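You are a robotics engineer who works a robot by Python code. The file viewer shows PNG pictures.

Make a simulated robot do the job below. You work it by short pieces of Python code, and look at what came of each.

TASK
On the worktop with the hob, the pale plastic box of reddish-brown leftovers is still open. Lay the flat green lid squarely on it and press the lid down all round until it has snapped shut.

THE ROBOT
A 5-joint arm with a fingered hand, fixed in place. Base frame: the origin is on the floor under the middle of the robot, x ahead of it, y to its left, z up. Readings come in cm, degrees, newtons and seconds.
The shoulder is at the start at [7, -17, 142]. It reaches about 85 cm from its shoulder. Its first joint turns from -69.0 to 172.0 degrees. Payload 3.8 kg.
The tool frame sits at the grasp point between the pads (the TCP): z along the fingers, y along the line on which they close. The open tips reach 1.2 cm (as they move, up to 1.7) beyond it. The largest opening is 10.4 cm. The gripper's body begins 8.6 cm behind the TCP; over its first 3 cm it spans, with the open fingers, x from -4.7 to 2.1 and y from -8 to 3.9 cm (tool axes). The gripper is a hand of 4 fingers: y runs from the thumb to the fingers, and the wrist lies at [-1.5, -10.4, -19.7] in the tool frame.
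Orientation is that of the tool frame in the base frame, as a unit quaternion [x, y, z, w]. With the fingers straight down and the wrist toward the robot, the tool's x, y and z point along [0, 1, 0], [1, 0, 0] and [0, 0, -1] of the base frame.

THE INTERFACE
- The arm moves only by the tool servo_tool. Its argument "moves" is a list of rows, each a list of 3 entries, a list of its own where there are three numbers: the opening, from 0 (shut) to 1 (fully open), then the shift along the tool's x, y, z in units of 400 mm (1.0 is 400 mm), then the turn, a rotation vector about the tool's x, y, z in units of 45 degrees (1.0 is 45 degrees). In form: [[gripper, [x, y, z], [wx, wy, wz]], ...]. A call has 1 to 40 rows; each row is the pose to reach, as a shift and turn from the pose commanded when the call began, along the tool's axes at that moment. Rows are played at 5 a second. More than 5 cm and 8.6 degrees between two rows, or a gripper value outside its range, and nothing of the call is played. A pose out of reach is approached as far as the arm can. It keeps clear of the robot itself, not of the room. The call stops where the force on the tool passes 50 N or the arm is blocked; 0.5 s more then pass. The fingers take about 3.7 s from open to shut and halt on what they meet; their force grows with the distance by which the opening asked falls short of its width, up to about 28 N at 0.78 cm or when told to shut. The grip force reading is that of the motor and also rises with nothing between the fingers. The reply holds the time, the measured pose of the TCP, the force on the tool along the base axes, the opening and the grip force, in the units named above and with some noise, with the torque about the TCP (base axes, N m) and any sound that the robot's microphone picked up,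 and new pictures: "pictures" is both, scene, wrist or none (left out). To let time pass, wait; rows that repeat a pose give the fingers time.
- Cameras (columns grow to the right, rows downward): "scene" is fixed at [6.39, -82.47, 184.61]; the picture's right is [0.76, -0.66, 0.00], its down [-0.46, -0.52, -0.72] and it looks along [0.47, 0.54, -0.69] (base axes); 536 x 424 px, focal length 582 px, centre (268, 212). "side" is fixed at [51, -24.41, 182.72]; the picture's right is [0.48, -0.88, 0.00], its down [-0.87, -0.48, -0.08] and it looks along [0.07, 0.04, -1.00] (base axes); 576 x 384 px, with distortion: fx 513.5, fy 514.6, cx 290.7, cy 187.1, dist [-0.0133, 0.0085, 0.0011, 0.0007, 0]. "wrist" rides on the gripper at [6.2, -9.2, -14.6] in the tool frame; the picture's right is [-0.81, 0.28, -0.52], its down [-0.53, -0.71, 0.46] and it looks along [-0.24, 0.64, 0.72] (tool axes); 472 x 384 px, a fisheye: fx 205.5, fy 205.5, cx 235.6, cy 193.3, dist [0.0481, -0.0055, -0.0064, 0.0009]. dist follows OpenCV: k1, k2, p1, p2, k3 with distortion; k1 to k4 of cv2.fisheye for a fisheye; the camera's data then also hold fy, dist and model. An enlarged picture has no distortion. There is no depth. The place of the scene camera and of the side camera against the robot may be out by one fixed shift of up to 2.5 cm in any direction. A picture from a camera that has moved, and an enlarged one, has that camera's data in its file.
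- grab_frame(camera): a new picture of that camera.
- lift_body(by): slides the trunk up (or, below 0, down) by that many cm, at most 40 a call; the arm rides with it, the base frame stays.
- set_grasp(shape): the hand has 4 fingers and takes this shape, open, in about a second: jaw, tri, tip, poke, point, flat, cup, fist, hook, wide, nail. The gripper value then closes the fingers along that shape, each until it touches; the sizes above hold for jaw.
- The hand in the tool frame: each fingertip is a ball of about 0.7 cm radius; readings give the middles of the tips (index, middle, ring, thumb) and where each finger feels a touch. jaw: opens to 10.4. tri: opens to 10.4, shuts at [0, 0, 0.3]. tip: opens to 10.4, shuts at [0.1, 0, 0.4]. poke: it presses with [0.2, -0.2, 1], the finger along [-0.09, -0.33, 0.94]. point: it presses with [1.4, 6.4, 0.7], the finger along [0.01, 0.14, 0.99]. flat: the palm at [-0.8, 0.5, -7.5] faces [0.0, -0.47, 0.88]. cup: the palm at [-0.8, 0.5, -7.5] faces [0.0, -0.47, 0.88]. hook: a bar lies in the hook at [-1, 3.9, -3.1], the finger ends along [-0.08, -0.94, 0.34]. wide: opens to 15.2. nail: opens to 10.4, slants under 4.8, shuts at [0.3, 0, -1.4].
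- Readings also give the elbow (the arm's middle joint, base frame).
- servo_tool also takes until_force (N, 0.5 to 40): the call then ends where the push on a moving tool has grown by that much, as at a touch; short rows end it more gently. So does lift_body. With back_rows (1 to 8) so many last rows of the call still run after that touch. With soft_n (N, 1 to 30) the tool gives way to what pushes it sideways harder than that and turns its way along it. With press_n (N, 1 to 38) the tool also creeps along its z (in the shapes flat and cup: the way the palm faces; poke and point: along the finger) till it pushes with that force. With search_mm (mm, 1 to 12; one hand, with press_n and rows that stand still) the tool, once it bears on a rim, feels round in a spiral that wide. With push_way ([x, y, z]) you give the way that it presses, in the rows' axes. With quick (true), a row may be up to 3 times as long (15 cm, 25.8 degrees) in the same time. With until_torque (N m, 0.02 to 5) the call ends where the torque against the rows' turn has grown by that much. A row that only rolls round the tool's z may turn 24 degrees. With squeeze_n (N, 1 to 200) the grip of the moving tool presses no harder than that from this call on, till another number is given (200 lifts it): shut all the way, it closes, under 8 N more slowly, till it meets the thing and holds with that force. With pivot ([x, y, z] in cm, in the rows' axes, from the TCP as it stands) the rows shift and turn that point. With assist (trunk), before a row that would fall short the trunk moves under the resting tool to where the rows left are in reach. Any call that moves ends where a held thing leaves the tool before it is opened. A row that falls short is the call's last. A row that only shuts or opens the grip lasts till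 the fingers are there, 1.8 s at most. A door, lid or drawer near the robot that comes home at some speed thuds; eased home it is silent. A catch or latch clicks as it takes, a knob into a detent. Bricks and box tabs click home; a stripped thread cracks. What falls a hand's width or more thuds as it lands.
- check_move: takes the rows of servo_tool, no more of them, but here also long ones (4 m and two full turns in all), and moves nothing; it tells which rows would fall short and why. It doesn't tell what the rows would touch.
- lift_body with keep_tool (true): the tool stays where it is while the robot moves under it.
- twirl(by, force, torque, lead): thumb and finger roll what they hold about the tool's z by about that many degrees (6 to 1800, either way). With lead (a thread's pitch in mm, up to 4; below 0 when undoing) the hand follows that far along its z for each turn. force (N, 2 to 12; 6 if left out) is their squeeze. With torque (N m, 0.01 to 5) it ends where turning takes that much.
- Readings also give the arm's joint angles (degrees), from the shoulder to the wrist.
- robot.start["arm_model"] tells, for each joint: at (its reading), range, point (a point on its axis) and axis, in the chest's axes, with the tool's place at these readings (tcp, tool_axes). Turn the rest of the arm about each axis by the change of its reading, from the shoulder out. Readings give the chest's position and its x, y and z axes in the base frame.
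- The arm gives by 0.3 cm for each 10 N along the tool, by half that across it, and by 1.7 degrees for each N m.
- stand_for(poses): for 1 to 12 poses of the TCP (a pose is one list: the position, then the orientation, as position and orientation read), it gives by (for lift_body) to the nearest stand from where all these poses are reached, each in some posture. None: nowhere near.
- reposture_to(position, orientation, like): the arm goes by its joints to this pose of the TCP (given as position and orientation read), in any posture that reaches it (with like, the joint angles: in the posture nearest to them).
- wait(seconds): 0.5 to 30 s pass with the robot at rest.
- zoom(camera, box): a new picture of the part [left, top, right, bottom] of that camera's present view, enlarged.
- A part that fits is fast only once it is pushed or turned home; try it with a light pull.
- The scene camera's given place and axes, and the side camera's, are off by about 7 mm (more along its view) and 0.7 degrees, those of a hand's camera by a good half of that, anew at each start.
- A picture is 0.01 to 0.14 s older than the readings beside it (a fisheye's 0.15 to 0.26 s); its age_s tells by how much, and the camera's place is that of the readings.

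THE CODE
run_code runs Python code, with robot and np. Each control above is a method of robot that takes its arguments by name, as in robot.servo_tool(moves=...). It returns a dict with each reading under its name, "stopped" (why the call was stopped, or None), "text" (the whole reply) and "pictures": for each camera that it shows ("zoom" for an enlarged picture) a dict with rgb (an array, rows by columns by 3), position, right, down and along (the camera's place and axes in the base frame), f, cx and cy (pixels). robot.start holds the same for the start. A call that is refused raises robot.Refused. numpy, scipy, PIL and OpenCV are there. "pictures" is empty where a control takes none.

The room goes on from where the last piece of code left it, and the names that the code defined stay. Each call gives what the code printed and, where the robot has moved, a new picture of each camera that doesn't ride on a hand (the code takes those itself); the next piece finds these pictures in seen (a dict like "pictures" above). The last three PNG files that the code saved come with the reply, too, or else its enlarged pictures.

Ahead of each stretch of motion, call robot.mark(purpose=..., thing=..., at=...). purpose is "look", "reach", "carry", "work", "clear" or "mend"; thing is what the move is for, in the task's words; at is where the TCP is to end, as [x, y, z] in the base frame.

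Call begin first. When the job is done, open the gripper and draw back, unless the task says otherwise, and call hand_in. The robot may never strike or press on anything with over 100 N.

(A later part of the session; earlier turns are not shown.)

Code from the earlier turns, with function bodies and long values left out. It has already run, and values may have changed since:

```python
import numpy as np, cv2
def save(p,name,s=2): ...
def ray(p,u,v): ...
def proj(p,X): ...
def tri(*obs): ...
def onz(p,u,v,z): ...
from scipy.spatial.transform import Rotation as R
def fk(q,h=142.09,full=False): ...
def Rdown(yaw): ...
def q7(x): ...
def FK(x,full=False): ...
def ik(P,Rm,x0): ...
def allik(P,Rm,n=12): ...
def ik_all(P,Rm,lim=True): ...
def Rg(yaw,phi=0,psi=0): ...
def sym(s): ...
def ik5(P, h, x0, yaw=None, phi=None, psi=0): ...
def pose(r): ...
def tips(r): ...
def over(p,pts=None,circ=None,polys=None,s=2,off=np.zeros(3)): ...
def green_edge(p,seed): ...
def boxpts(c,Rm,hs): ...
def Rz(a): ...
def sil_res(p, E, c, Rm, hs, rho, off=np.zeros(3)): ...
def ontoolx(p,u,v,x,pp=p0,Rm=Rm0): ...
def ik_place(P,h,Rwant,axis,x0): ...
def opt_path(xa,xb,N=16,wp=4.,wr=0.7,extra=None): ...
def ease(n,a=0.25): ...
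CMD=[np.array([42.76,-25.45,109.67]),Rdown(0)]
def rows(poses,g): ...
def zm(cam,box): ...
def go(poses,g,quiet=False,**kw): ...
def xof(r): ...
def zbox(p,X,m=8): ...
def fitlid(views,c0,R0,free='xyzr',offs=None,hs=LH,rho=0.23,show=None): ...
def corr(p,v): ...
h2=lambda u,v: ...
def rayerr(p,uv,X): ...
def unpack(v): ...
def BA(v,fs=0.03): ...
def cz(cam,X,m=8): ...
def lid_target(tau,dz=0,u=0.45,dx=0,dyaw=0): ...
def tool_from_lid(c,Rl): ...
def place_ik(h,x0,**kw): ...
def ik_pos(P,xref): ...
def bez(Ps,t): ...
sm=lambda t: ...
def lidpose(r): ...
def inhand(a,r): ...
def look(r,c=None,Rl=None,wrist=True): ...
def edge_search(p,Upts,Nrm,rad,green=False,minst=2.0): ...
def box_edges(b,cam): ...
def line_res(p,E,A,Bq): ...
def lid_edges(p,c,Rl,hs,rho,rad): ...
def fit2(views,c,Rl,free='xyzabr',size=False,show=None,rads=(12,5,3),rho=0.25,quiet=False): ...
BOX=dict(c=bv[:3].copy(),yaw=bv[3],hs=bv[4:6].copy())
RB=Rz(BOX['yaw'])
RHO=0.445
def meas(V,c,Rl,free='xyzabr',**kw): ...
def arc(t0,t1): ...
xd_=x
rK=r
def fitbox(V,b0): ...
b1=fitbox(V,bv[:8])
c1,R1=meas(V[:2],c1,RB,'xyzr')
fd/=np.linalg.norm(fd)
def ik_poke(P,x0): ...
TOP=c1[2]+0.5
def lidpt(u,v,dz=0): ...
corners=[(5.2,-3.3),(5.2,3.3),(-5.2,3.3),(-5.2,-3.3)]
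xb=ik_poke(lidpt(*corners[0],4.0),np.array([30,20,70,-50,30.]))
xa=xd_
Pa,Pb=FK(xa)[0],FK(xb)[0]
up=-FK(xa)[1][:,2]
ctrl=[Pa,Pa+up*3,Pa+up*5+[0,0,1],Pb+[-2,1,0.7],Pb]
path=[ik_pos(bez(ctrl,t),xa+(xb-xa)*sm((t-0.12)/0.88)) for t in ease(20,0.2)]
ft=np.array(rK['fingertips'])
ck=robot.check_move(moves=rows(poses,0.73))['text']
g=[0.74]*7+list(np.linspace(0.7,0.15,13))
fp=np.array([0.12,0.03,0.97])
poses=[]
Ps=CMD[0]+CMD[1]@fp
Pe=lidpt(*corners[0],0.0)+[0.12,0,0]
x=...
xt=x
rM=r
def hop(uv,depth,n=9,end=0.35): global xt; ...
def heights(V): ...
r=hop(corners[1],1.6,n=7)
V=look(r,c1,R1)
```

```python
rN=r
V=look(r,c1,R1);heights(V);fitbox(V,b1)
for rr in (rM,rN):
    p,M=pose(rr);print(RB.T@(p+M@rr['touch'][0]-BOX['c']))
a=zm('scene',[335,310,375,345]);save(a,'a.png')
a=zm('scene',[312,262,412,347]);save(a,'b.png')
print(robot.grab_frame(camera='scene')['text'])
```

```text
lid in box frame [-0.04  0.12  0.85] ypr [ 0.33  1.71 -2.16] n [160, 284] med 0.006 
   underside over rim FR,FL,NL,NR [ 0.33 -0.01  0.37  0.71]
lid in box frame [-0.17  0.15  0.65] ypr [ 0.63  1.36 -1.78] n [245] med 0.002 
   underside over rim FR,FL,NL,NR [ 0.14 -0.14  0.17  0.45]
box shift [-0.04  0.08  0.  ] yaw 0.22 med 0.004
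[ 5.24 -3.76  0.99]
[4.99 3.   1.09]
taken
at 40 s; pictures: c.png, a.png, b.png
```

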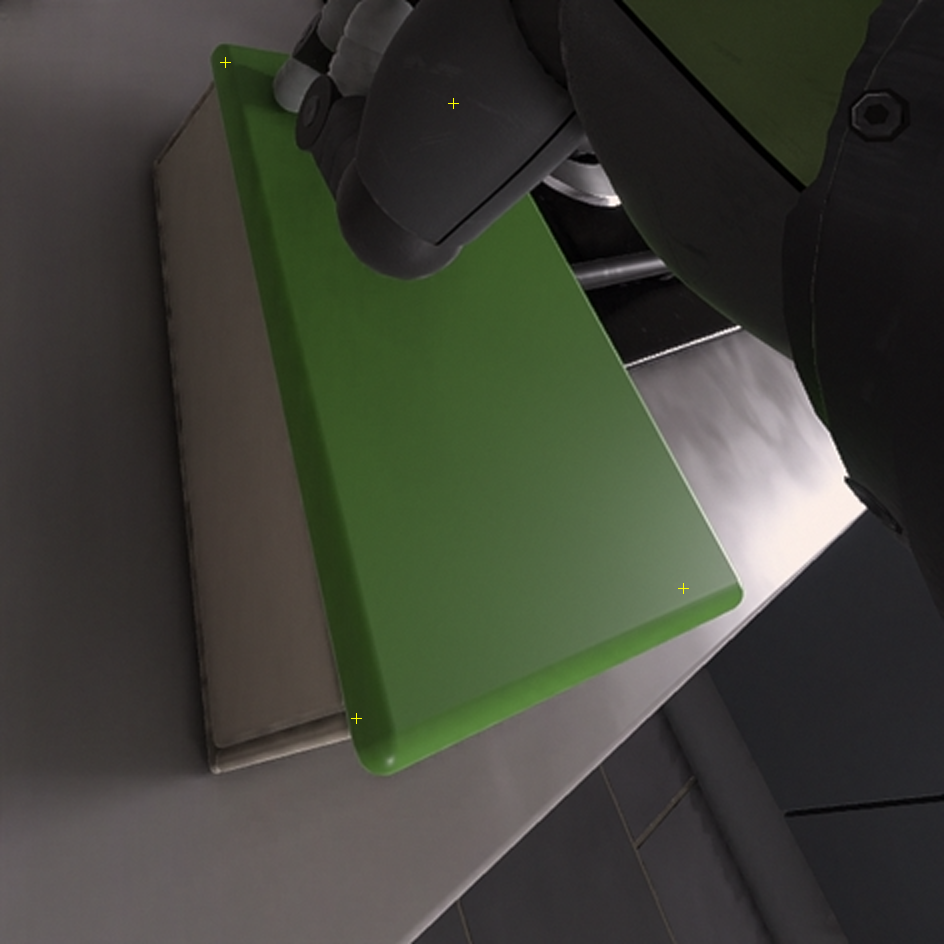

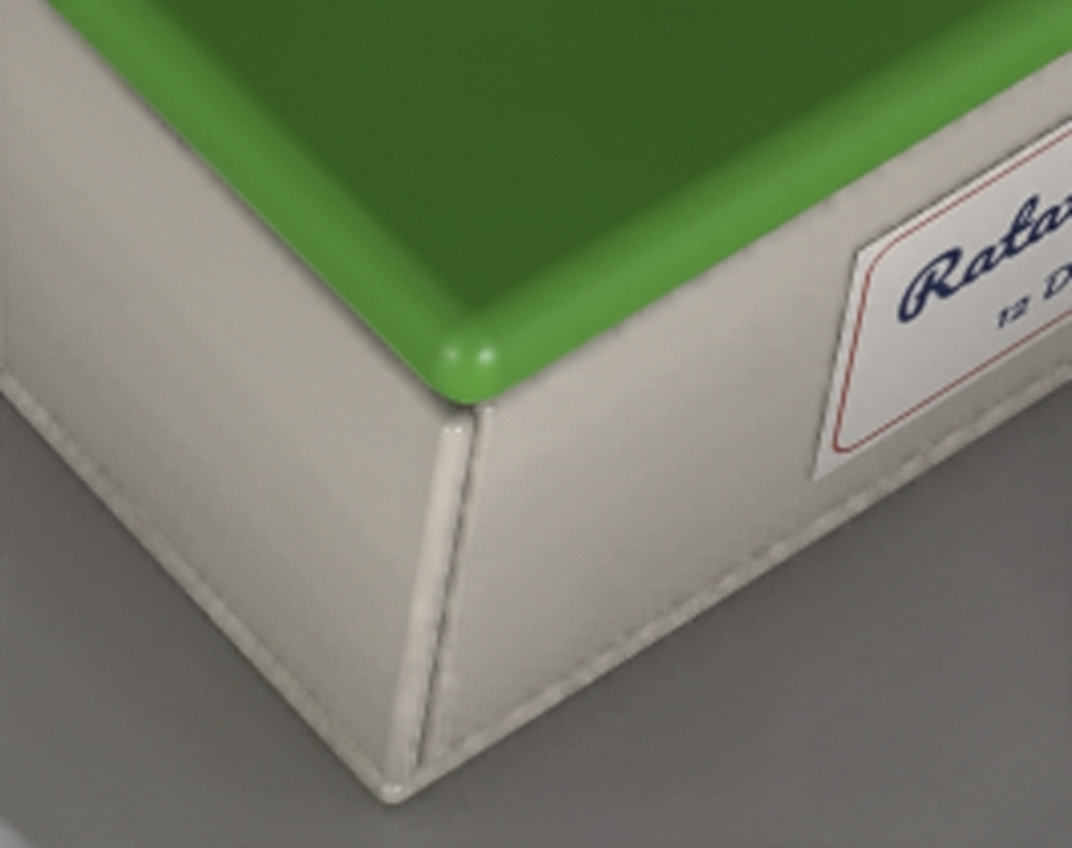

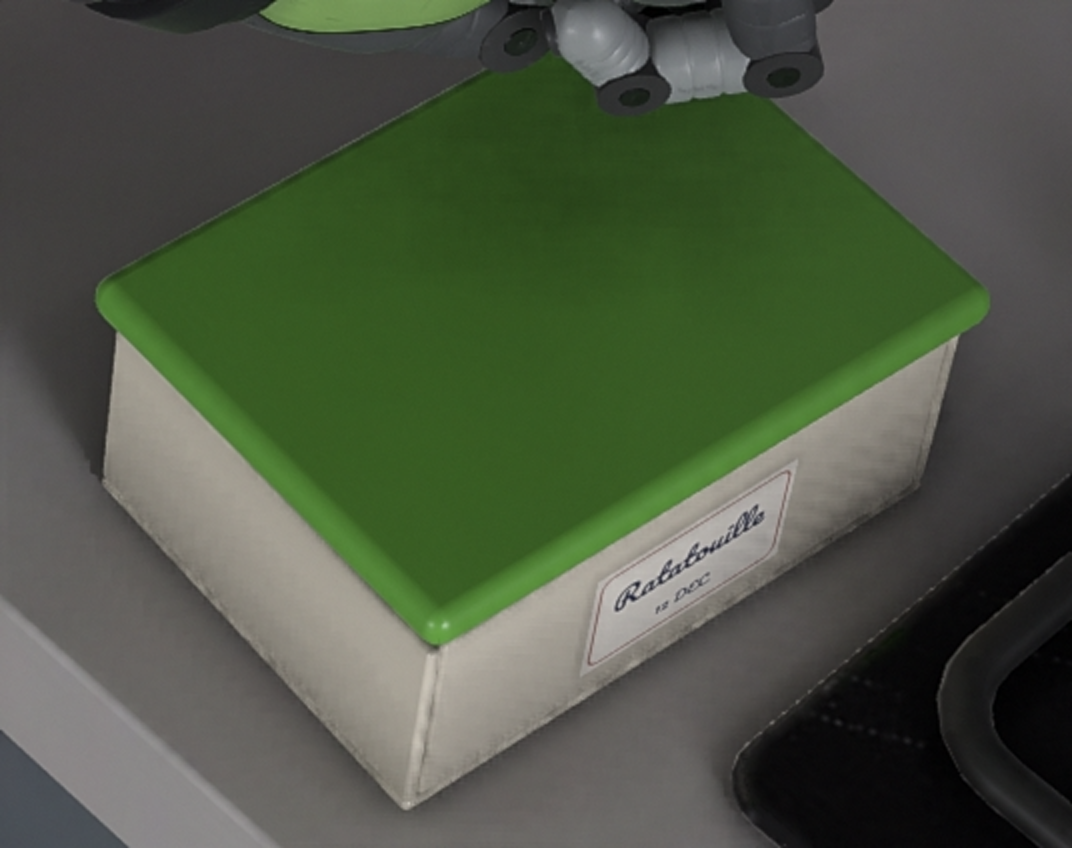

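```python
fp=np.array([-0.05,0.05,0.92])
robot.mark(purpose='work',thing='flat green lid',at=FK(ik_poke(lidpt(0,0,-.3),xt))[0].round(1).tolist())
CMD[0]=CMD[0]+[0,0,-0.1]
Ps=CMD[0]+CMD[1]@fp;Pe=lidpt(0.1,0.15,0.1);x=xt;poses=[]
for t in ease(9,0.25):
    x=ik_poke(bez([Ps,Ps+[0,0,2.4],Pe+[0,0,1.8],Pe],t),x);poses.append(FK(x))
xt=x
r=go(poses,1.0,quiet=True);print(r['force'],r.get('touch'),RB.T@(pose(r)[0]+pose(r)[1]@fp-BOX['c']))
V=look(r,c1,R1);heights(V)
cc,RR=fit2(V[:2],c1,R1,rho=RHO,quiet=True);off=np.linalg.norm((cc-b1[:3])[:2]);print('off centre',off)
rO=r
if off<0.2:
    r=go([(CMD[0],CMD[1])]*9,1.0,press_n=32);rP=r
    V=look(r,c1,R1);heights(V);fitbox(V,b1)
```

```text
miss [ 0.13 -0.19  0.05] [-0.01  0.04  0.16] None
[0.3, 0.2, -0.1] None [0.16 0.06 1.37]
lid in box frame [-0.07  0.1   0.73] ypr [ 0.8   0.06 -0.27] n [196, 245] med 0.003 
   underside over rim FR,FL,NL,NR [0.24 0.2  0.21 0.25]
lid in box frame [-0.08  0.2   0.6 ] ypr [ 0.86 -0.06 -0.06] n [280] med 0.002 
   underside over rim FR,FL,NL,NR [0.11 0.1  0.09 0.1 ]
off centre 0.02818914821501032
time_s: 43.8
position: [64.79, -42.09, 97.64]
orientation: [0.864, 0.468, 0.13, 0.133]
force: [-1.0, -1.9, 22.9]
mean force: [-0.02, -0.42, 10.94]
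torque: [-0.09, -0.14, 0.01]
opening: 0.0
gripper_force: 0.1
shape: poke
fingertips: [[0.18, -0.04, 0.26], [-0.89, -0.39, -4.73], [-2.53, -0.65, -5.55], [0.62, -0.29, -4.12]]
touch: [[-0.06, 0.29, 0.85], -, -, -]
joint angles: [22.9, 27.2, 0.0, 80.5, 0.0, -52.1, 36.8]
elbow: [21.49, -32.51, 107.61]
out of reach, approached as far as the arm can: row 4 (row 4: the arm can't take that pose from this posture; short by 0.0 cm and 0.0 degrees)
joints allow a turn about the tool's z of: [0.0, 0.0]
trunk travel left (down, up): [-79.5, 14.5]
chest position: [-0.46, 0.31, 134.3]
chest axes: [[1.0, -0.0002, 0.0034], [0.0002, 1.0, -0.0019], [-0.0034, 0.0019, 1.0]]
heard: snap
miss [ 0.12  0.02 -0.5 ] [-0.22 -1.44  0.73] None
lid in box frame [-0.05  0.08  0.6 ] ypr [ 0.79  0.07 -0.22] n [206, 244] med 0.003 
   underside over rim FR,FL,NL,NR [0.11 0.08 0.09 0.13]
lid in box frame [0.02 0.12 0.39] ypr [ 1.06 -0.46 -0.31] n [274] med 0.002 
   underside over rim FR,FL,NL,NR [-0.03 -0.08 -0.18 -0.14]
box shift [-0.04  0.08  0.  ] yaw 0.24 med 0.004
at 44 s; pictures: scene, side, a.png, b.png, c.png
```

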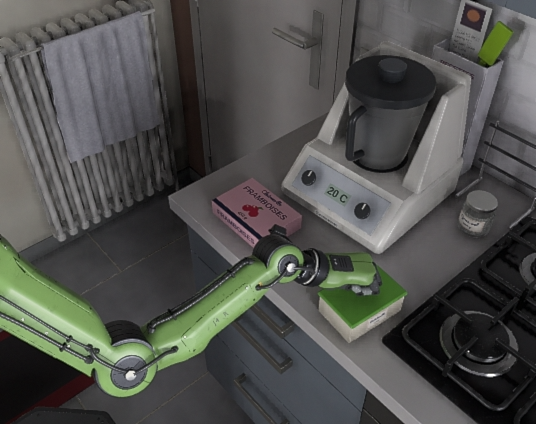

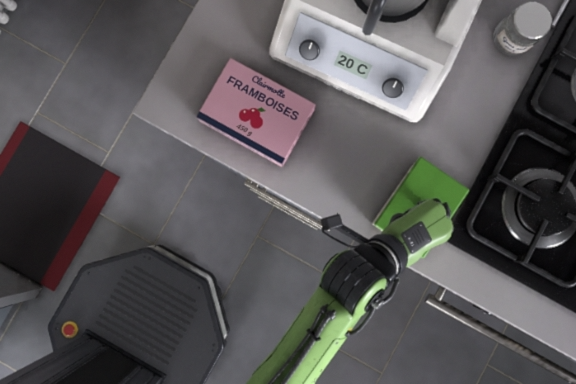

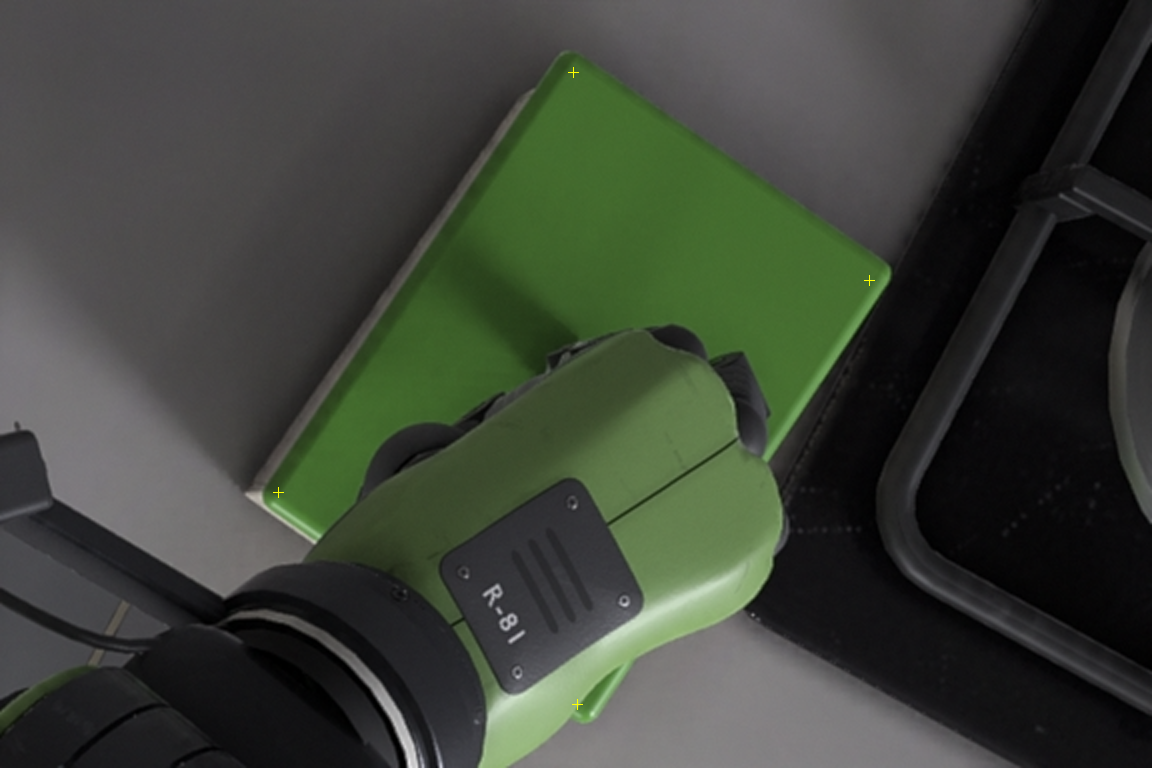

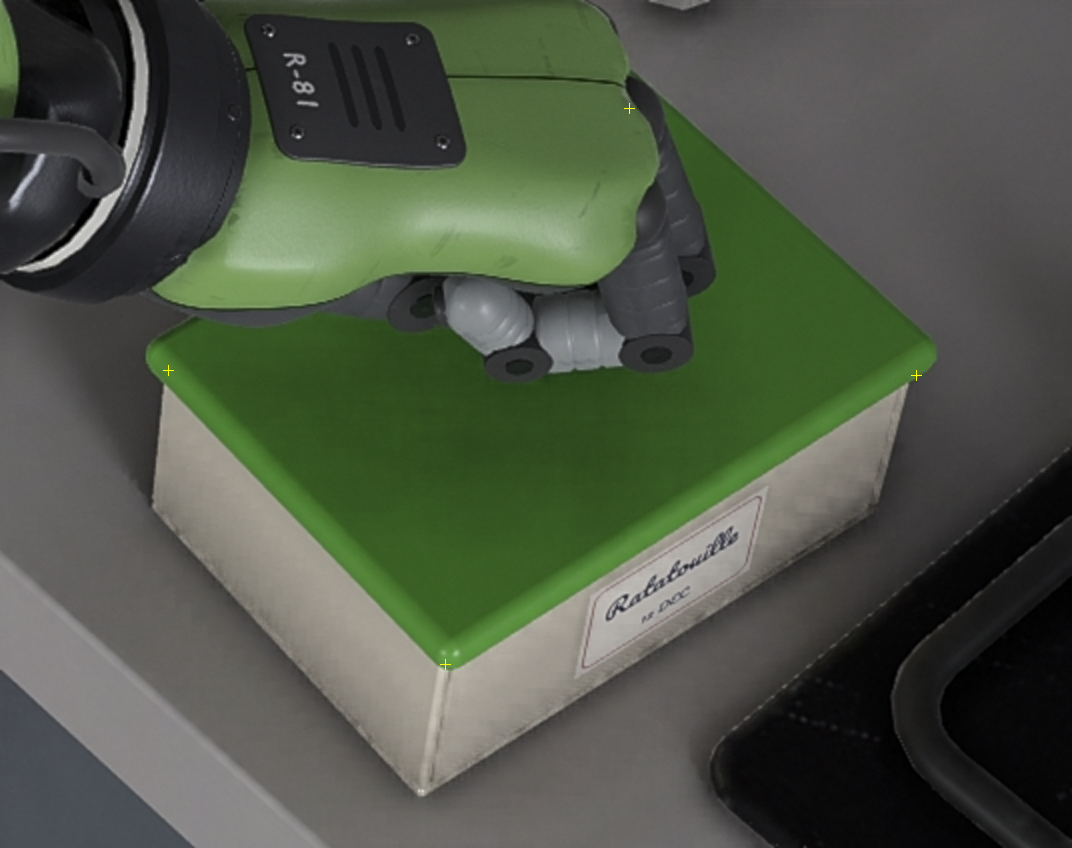

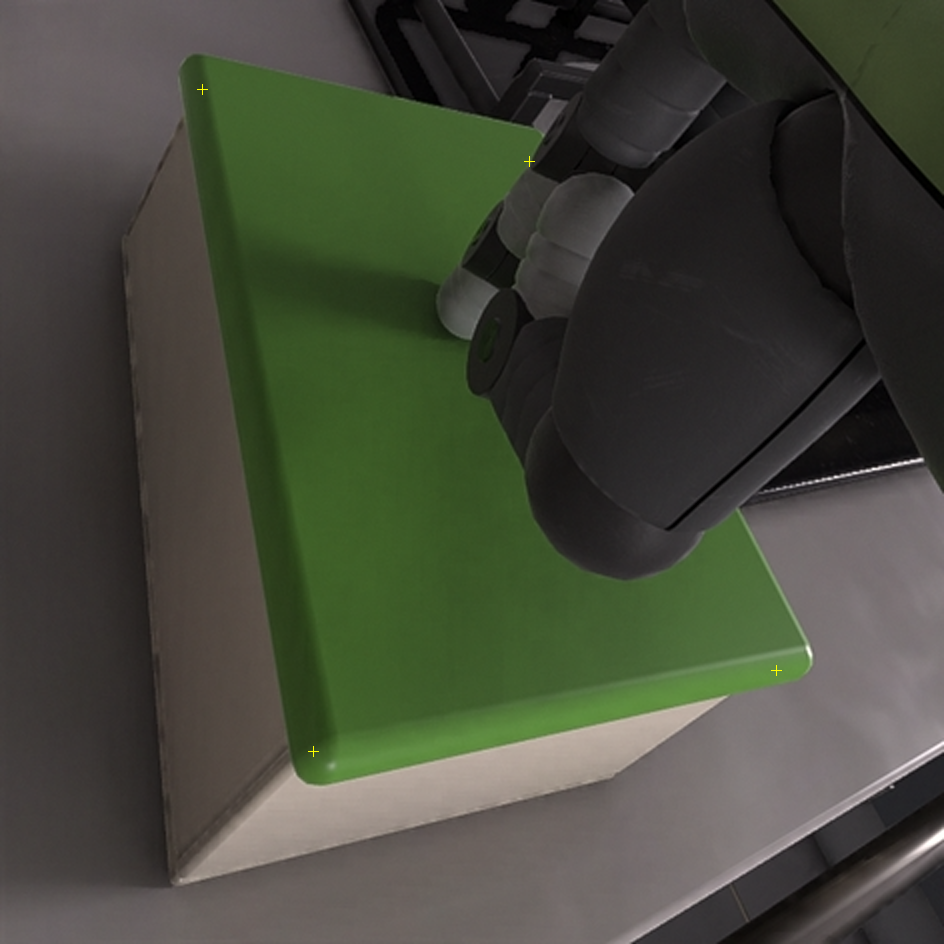

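```python
TOP=BOX['c'][2]+1.1
robot.mark(purpose='work',thing='flat green lid',at=FK(ik_poke(lidpt(*corners[2],-.1),xt))[0].round(1).tolist())
r=hop((-5.0,3.2),2.25,n=7,end=0.3);print(r['text'])
V=look(r,c1,R1);heights(V)
```

```text
miss [ 0.11 -0.16  0.04] [ 0.08 -0.14 -0.12] None
{'time_s': 45.9, 'force': [0.2, -0.5, -0.2]}
depth was 2.36
time_s: 45.9
position: [60.06, -38.66, 98.26]
orientation: [0.86, 0.48, 0.123, 0.124]
force: [0.2, -0.5, -0.2]
torque: [-0.01, 0.03, -0.04]
opening: 0.0
gripper_force: 0.1
shape: poke
fingertips: [[0.24, -0.15, 0.18], [-0.89, -0.39, -4.73], [-2.53, -0.65, -5.55], [0.58, -0.41, -4.14]]
joint angles: [13.8, 28.3, 0.0, 97.4, 0.0, -61.4, 39.8]
elbow: [17.24, -32.95, 105.82]
joints allow a turn about the tool's z of: [0.0, 0.0]
trunk travel left (down, up): [-79.5, 14.5]
chest position: [-0.01, -0.04, 134.25]
chest axes: [[1.0, 0.0, -0.0001], [0.0, 1.0, 0.0002], [0.0001, -0.0002, 1.0]]
lid in box frame [-0.05  0.09  0.59] ypr [ 0.73  0.05 -0.33] n [251, 289] med 0.006 
   underside over rim FR,FL,NL,NR [0.11 0.06 0.07 0.12]
lid in box frame [-0.02  0.29  0.34] ypr [ 0.99 -0.33  0.03] n [180] med 0.002 
   underside over rim FR,FL,NL,NR [-0.12 -0.12 -0.19 -0.2 ]
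at 46 s; pictures: scene, side, a.png, b.png, c.png
```

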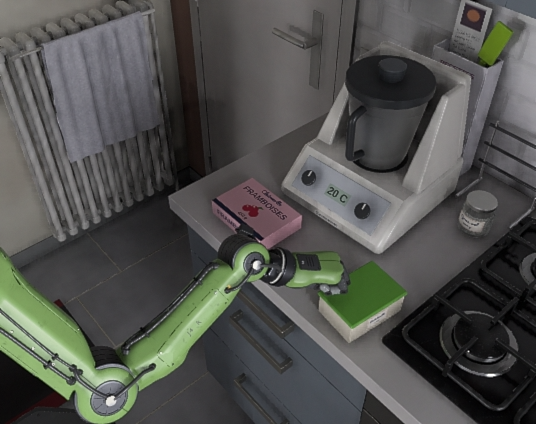

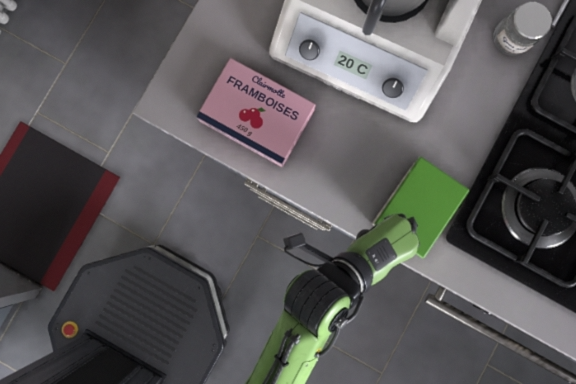

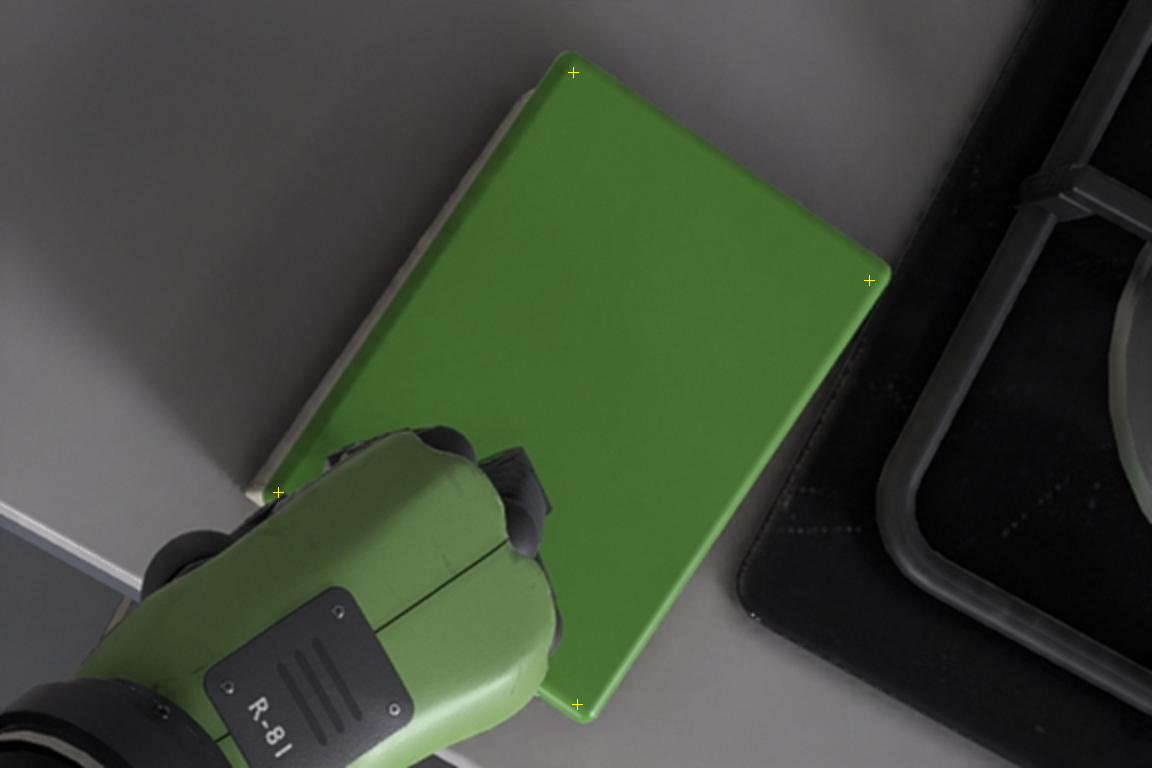

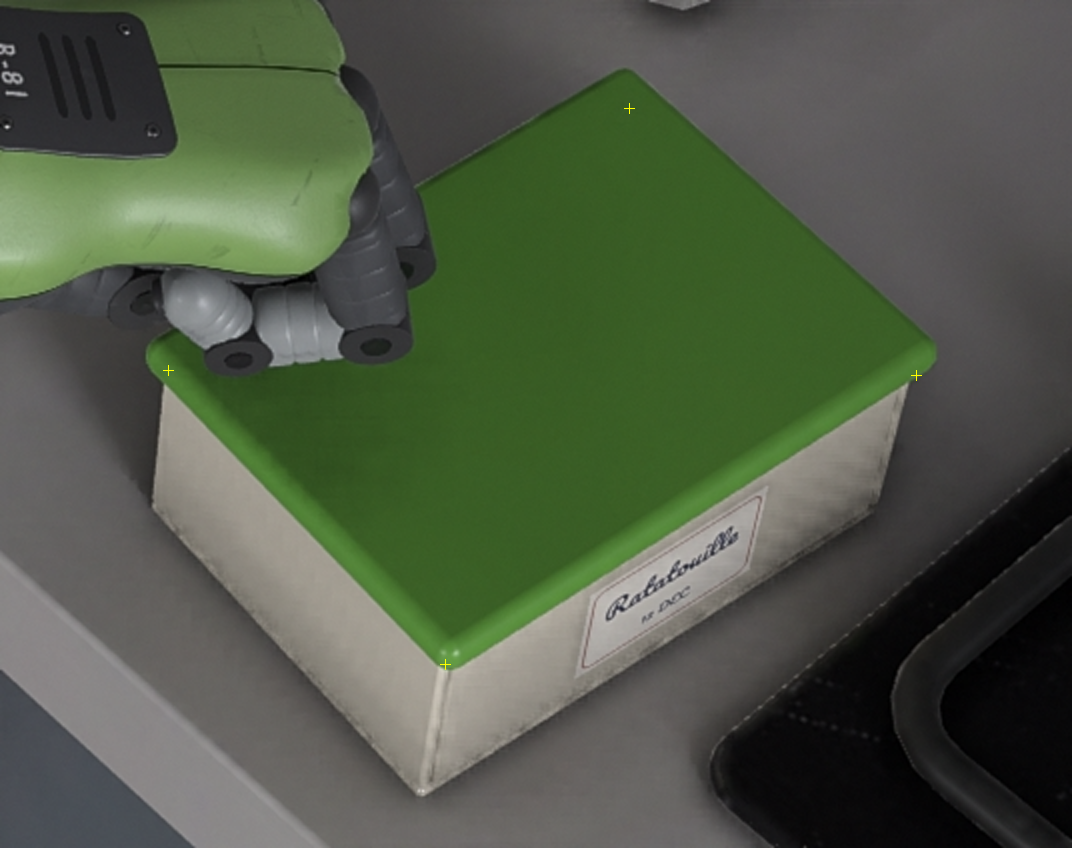

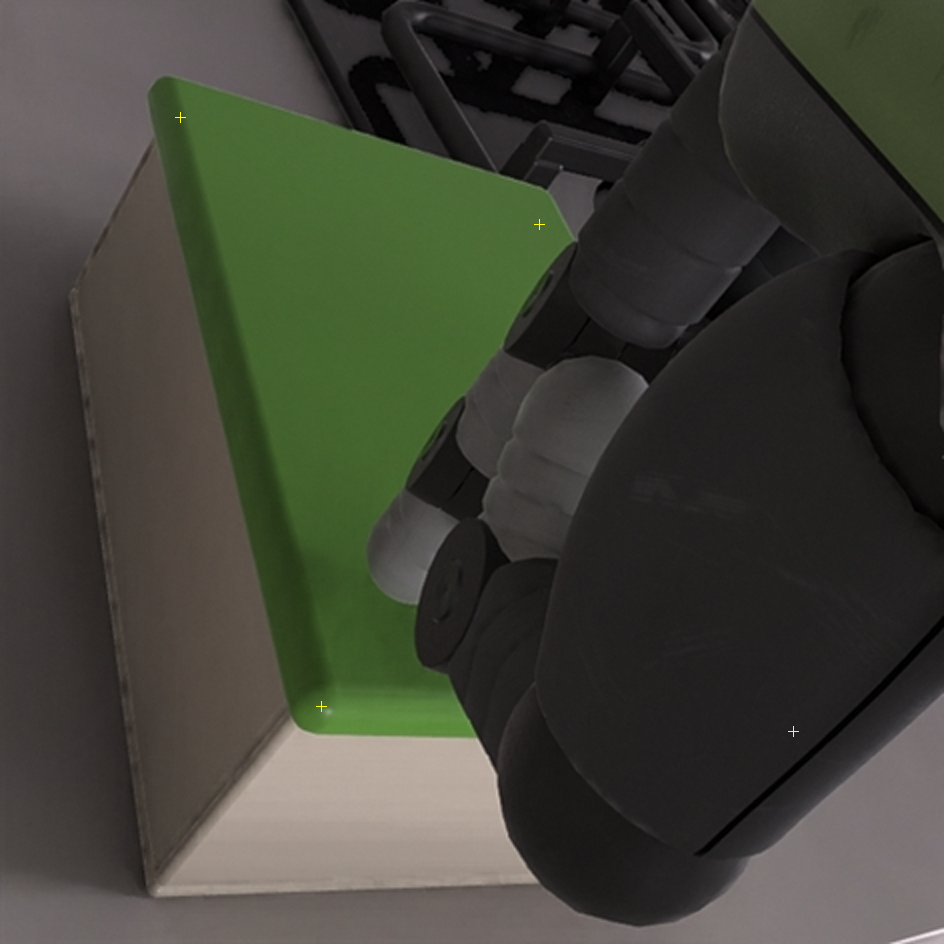

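```python
r=go([(CMD[0],CMD[1])]*9,1.0,press_n=22);rQ=r
V=look(r,c1,R1);heights(V);fitbox(V,b1);
```

```text
time_s: 47.2
position: [59.86, -38.6, 97.83]
orientation: [0.855, 0.485, 0.13, 0.129]
force: [-4.3, -0.4, 16.8]
mean force: [-1.44, -1.02, 9.78]
torque: [-0.04, -0.09, -0.04]
opening: 0.0
gripper_force: 0.1
shape: poke
fingertips: [[0.16, 0.09, 0.27], [-0.89, -0.39, -4.73], [-2.53, -0.65, -5.55], [0.54, -0.36, -4.09]]
touch: [[-0.14, 0.26, 0.98], -, -, -]
joint angles: [13.0, 28.2, 0.0, 96.2, 0.0, -58.3, 39.8]
elbow: [16.62, -33.01, 105.93]
out of reach, approached as far as the arm can: row 4 (row 4: the arm can't take that pose from this posture; short by 0.0 cm and 0.0 degrees)
joints allow a turn about the tool's z of: [0.0, 0.0]
trunk travel left (down, up): [-79.5, 14.5]
chest position: [-0.29, 0.06, 134.18]
chest axes: [[1.0, -0.0003, 0.0025], [0.0003, 1.0, -0.0009], [-0.0025, 0.0009, 1.0]]
miss [-0.09 -0.1  -0.28] [-0.17 -1.11  0.68] None
lid in box frame [-0.05  0.09  0.59] ypr [ 0.7  -0.01 -0.38] n [249, 287] med 0.006 
   underside over rim FR,FL,NL,NR [0.12 0.06 0.06 0.12]
lid in box frame [0.12 0.12 0.39] ypr [ 0.96 -0.44 -0.15] n [169] med 0.003 
   underside over rim FR,FL,NL,NR [-0.05 -0.07 -0.17 -0.15]
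box shift [-0.03  0.09  0.  ] yaw 0.19 med 0.005
at 47 s; pictures: scene, side, a.png, b.png, c.png
```

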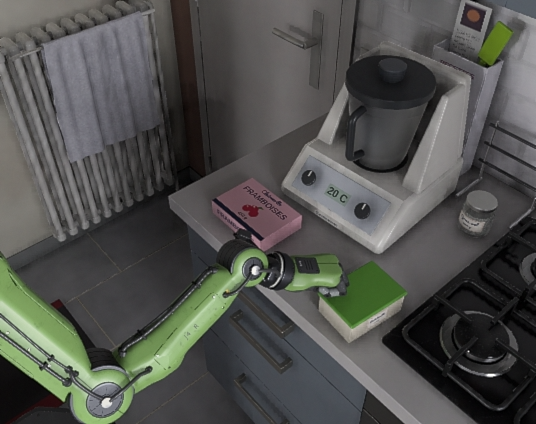

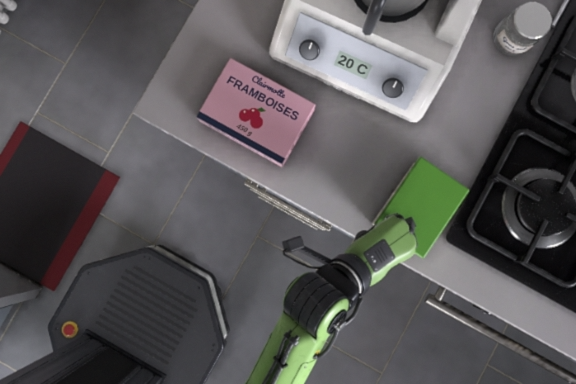

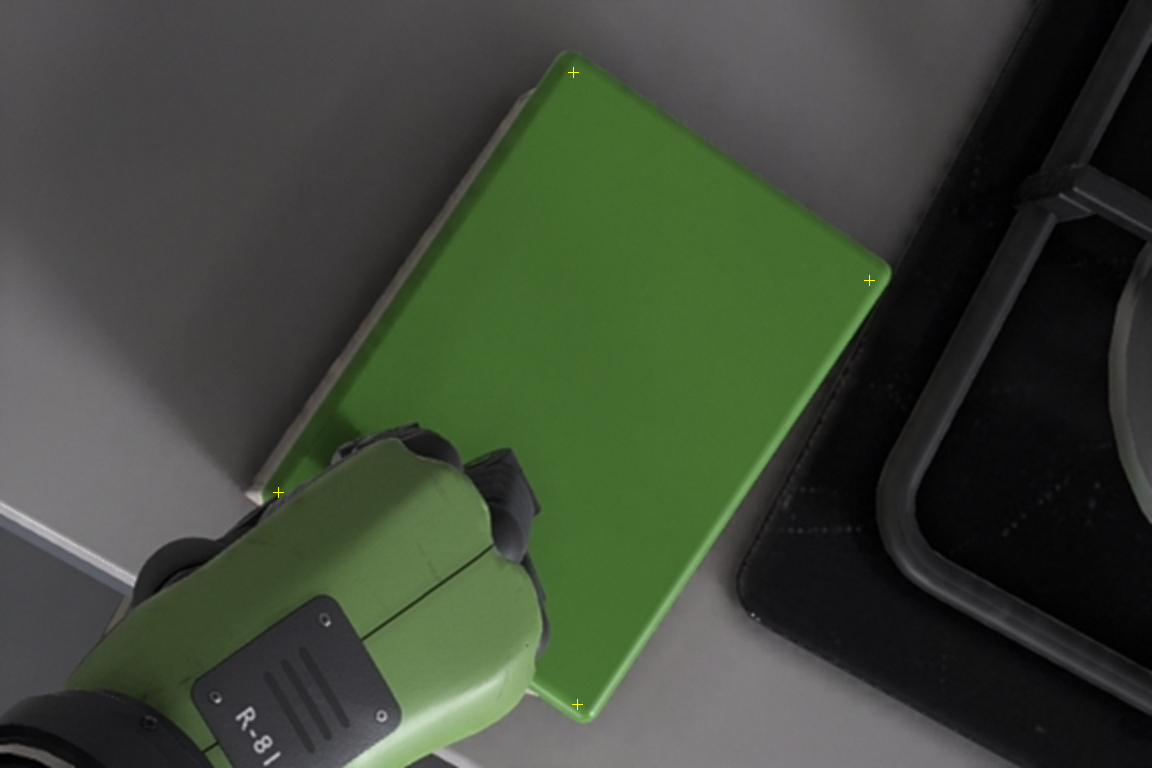

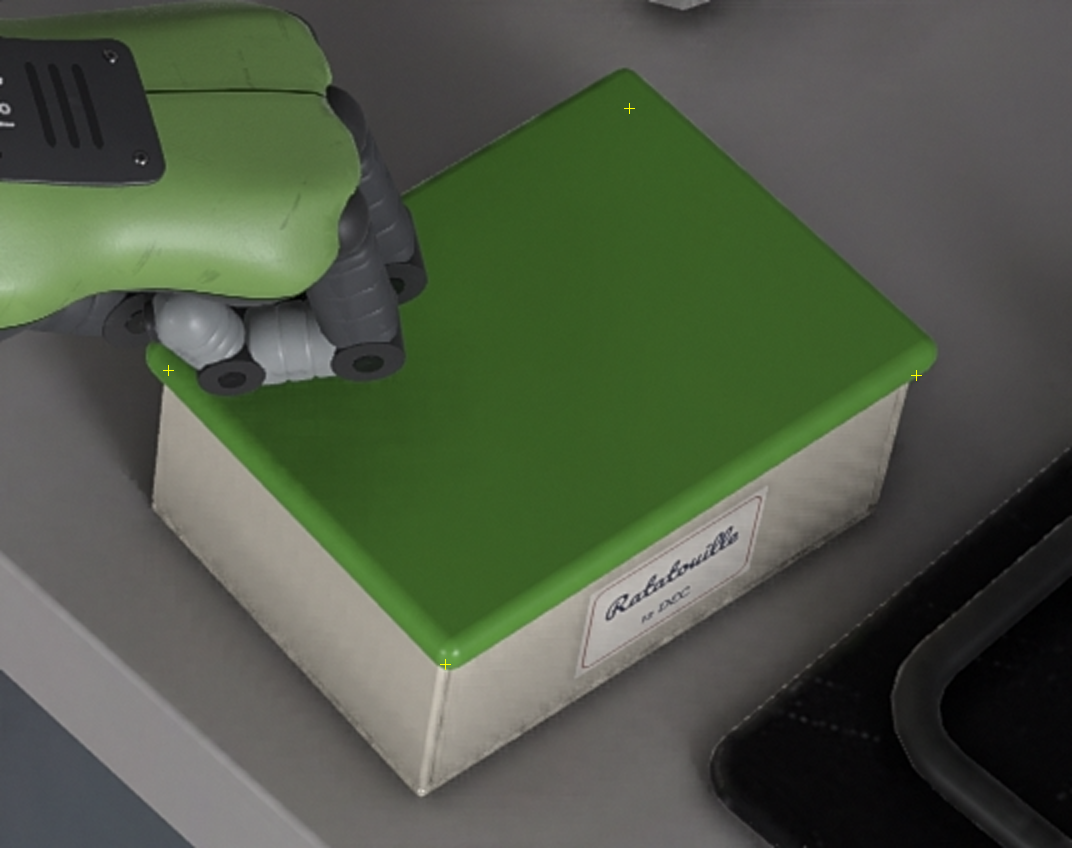

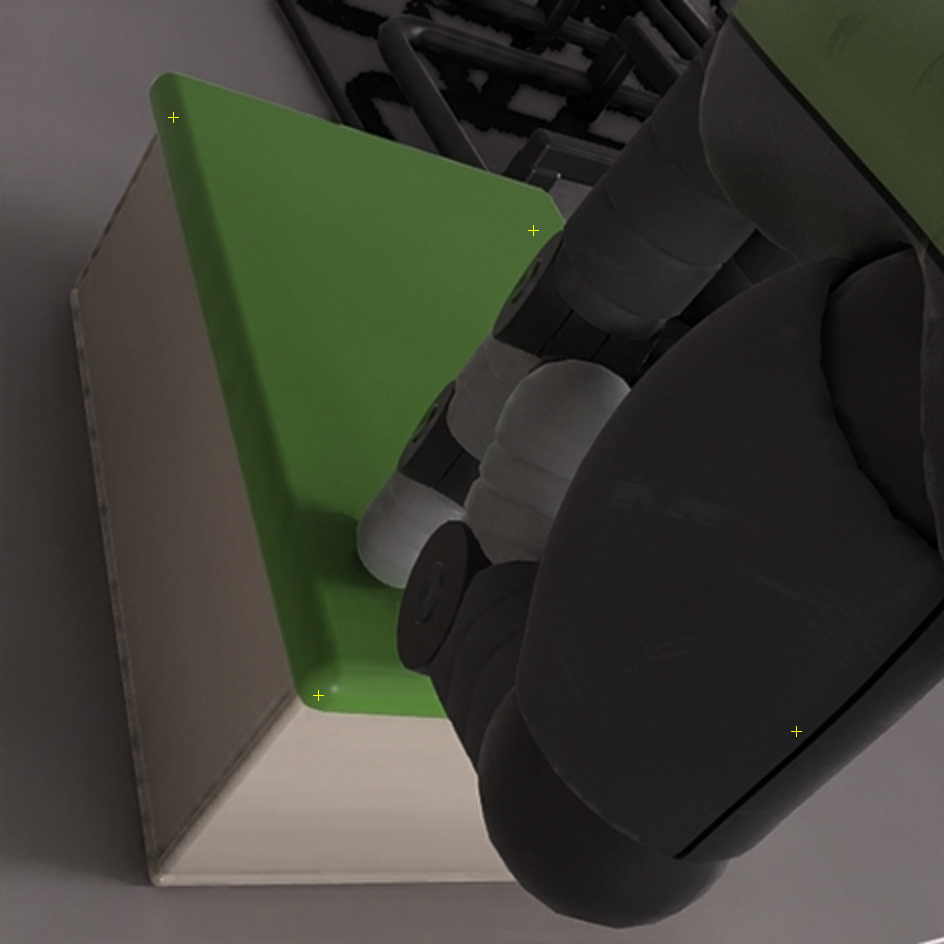

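```python
robot.mark(purpose='work',thing='flat green lid',at=FK(ik_poke(lidpt(-5,-3.1,-.1),xt))[0].round(1).tolist())
r=hop((-5.0,-3.1),1.55,n=7,end=0.2)
z0=r['position'][2]
r=go([(CMD[0],CMD[1])]*6,1.0,press_n=22,quiet=True);print(r['force'],r.get('heard'))
V=look(r,c1,R1);heights(V)
depth=z0-r['position'][2]+0.068*r['force'][2]
P,M=FK(xt);CMD[:]=[P+M@fd*depth,M]
Ps=CMD[0]+M@fp;Pe=np.array([49.5,-36,111.]);x=xt;poses=[]
for t in ease(14,0.3):
    x=ik_poke(bez([Ps,Ps+[0,0,6],Ps+[0,0,12],Pe],t),x);poses.append(FK(x))
print(x)
ck=robot.check_move(moves=rows(poses,1.0))['text'];print(ck)
robot.mark(purpose='clear',thing='flat green lid',at=poses[-1][0].round(1).tolist())
r=go(poses,1.0,quiet=True)
r=robot.set_grasp(shape='jaw');print(r['text'])
V=look(r,c1,R1,wrist=False);cf,Rf=fit2(V,c1,R1,rho=RHO);bf=fitbox(V,b1)
print('lid off box centre',np.linalg.norm((cf-bf[:3])[:2]))
save(V[0],'a.png');save(V[1],'b.png');save(robot.grab_frame(camera='wrist')['pictures']['wrist'],'c.png')
```

```text
miss [ 0.11 -0.15 -0.06] [ 0.14  0.11 -0.1 ] None
{'time_s': 49.3, 'force': [0.3, 0.0, 0.6]}
depth was 1.76
miss [-0.05 -0.1  -0.18] [ 0.04 -0.64  0.41] None
[-2.3, -1.9, 16.0] None
lid in box frame [-0.04  0.09  0.59] ypr [ 0.74 -0.04 -0.37] n [222, 232] med 0.005 
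   underside over rim FR,FL,NL,NR [0.12 0.06 0.05 0.11]
lid in box frame [-0.07  0.24  0.51] ypr [ 1.03 -0.46  0.09] n [267] med 0.002 
   underside over rim FR,FL,NL,NR [ 0.05  0.07 -0.04 -0.05]
[  12.85   36.95  132.88 -101.78   50.88  134.19]
every row is in reach
fingertips at the last pose, as now bent (base frame): [[49.7, -35.8, 111.9], [47.1, -35.5, 116.3], [45.6, -36.4, 116.8], [48.3, -34.5, 115.9]]
miss [ 0.23 -0.05  0.31] [ 0.14 -0.3  -0.21] None
time_s: 54.0
position: [49.48, -35.88, 112.11]
orientation: [0.902, 0.395, 0.112, 0.134]
force: [0.1, 0.1, 0.8]
torque: [0.03, 0.02, 0.0]
opening: 9.58
gripper_force: 0.2
shape: jaw
fingertips: [[0.58, 5.69, 0.44], [-1.06, 5.44, 0.33], [-2.72, 5.19, 0.17], [-0.02, -5.58, 0.3]]
joint angles: [13.4, 36.9, 0.0, 132.7, 0.0, -102.0, 50.9]
elbow: [16.29, -37.3, 108.52]
trunk travel left (down, up): [-79.5, 14.5]
chest position: [-0.02, -0.05, 134.26]
chest axes: [[1.0, 0.0, -0.0001], [0.0, 1.0, 0.0002], [0.0001, -0.0002, 1.0]]
lid in box frame [-0.05  0.09  0.59] ypr [ 0.73  0.02 -0.41] n [301, 335] med 0.007 
box shift [-0.03  0.09  0.  ] yaw 0.20 med 0.005
lid off box centre 0.010745898567958632
at 55 s; pictures: scene, side, a.png, b.png, c.png
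```

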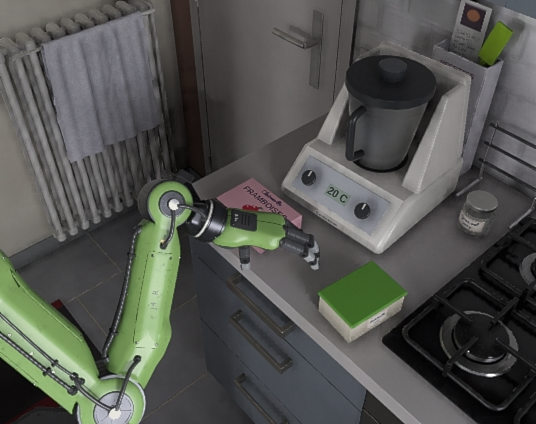

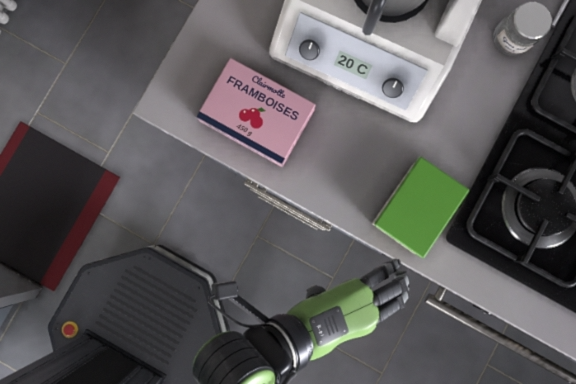

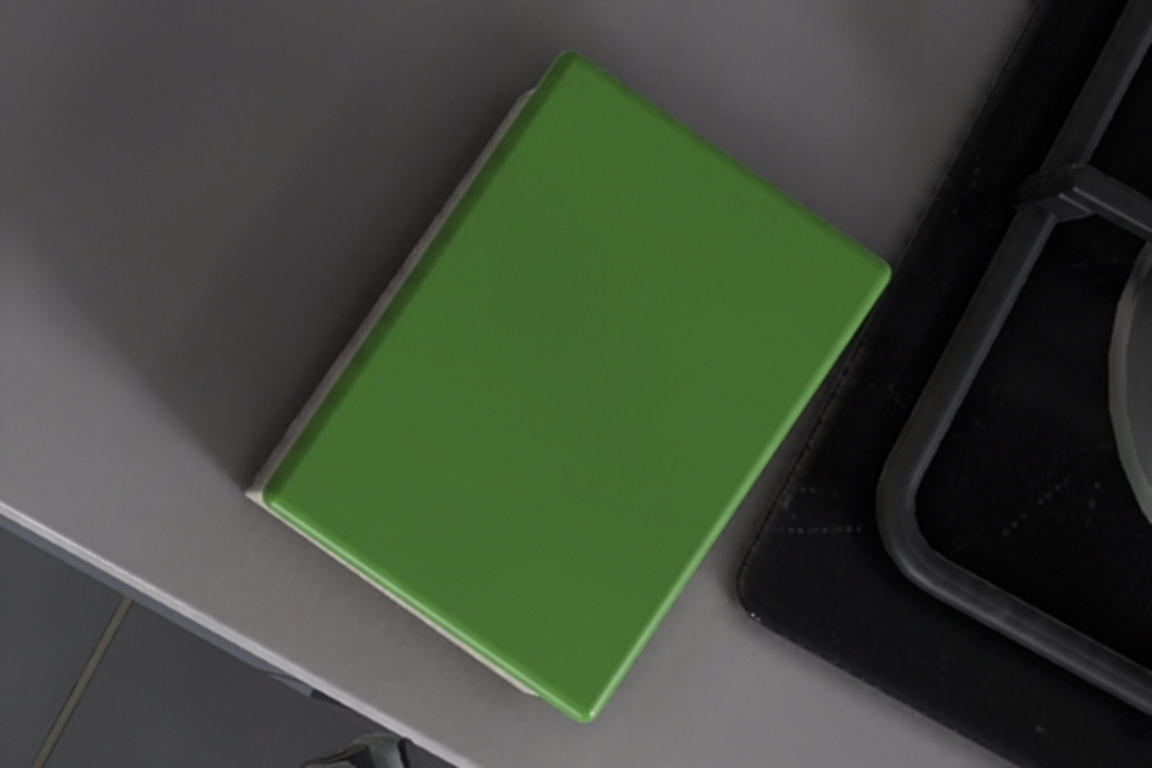

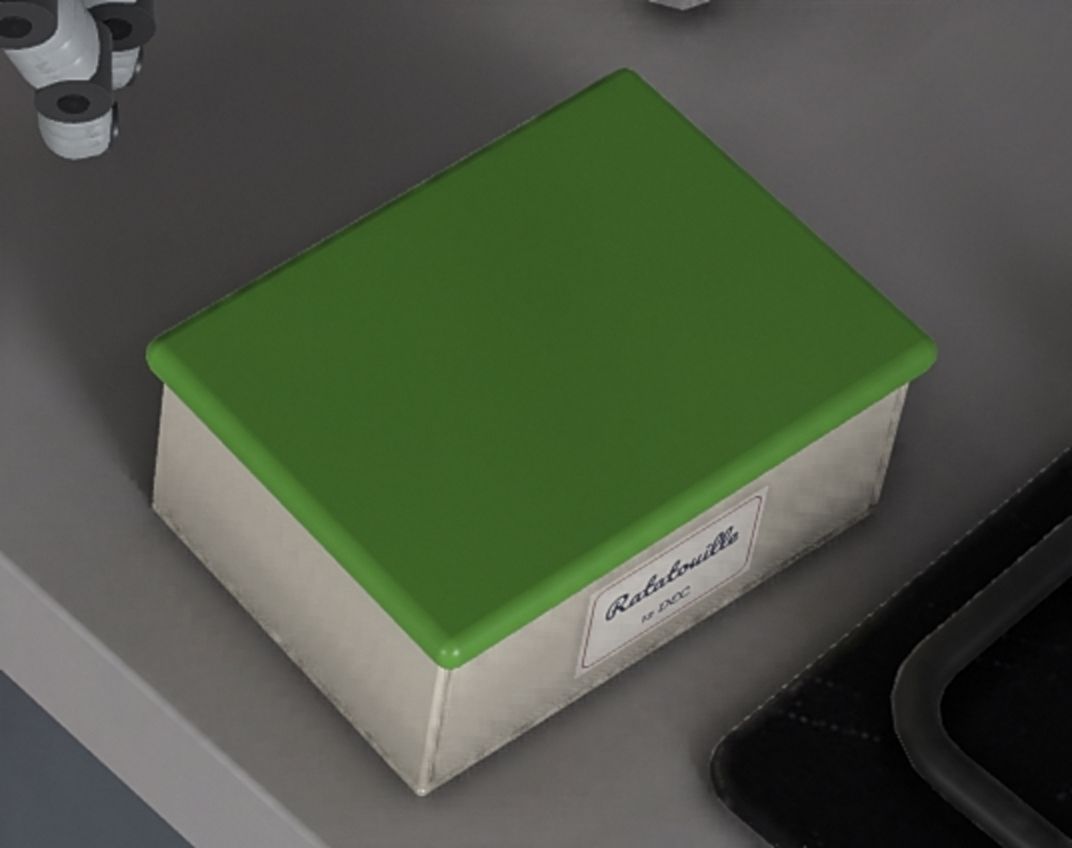

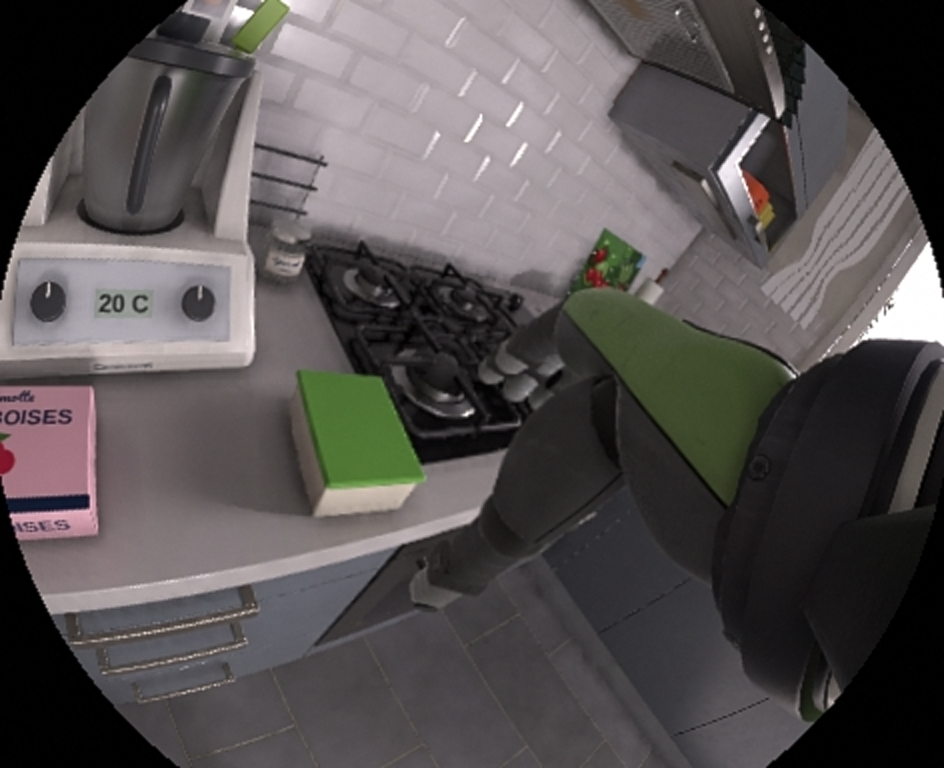

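Request:
hand_in()

```text
Handed in.
```

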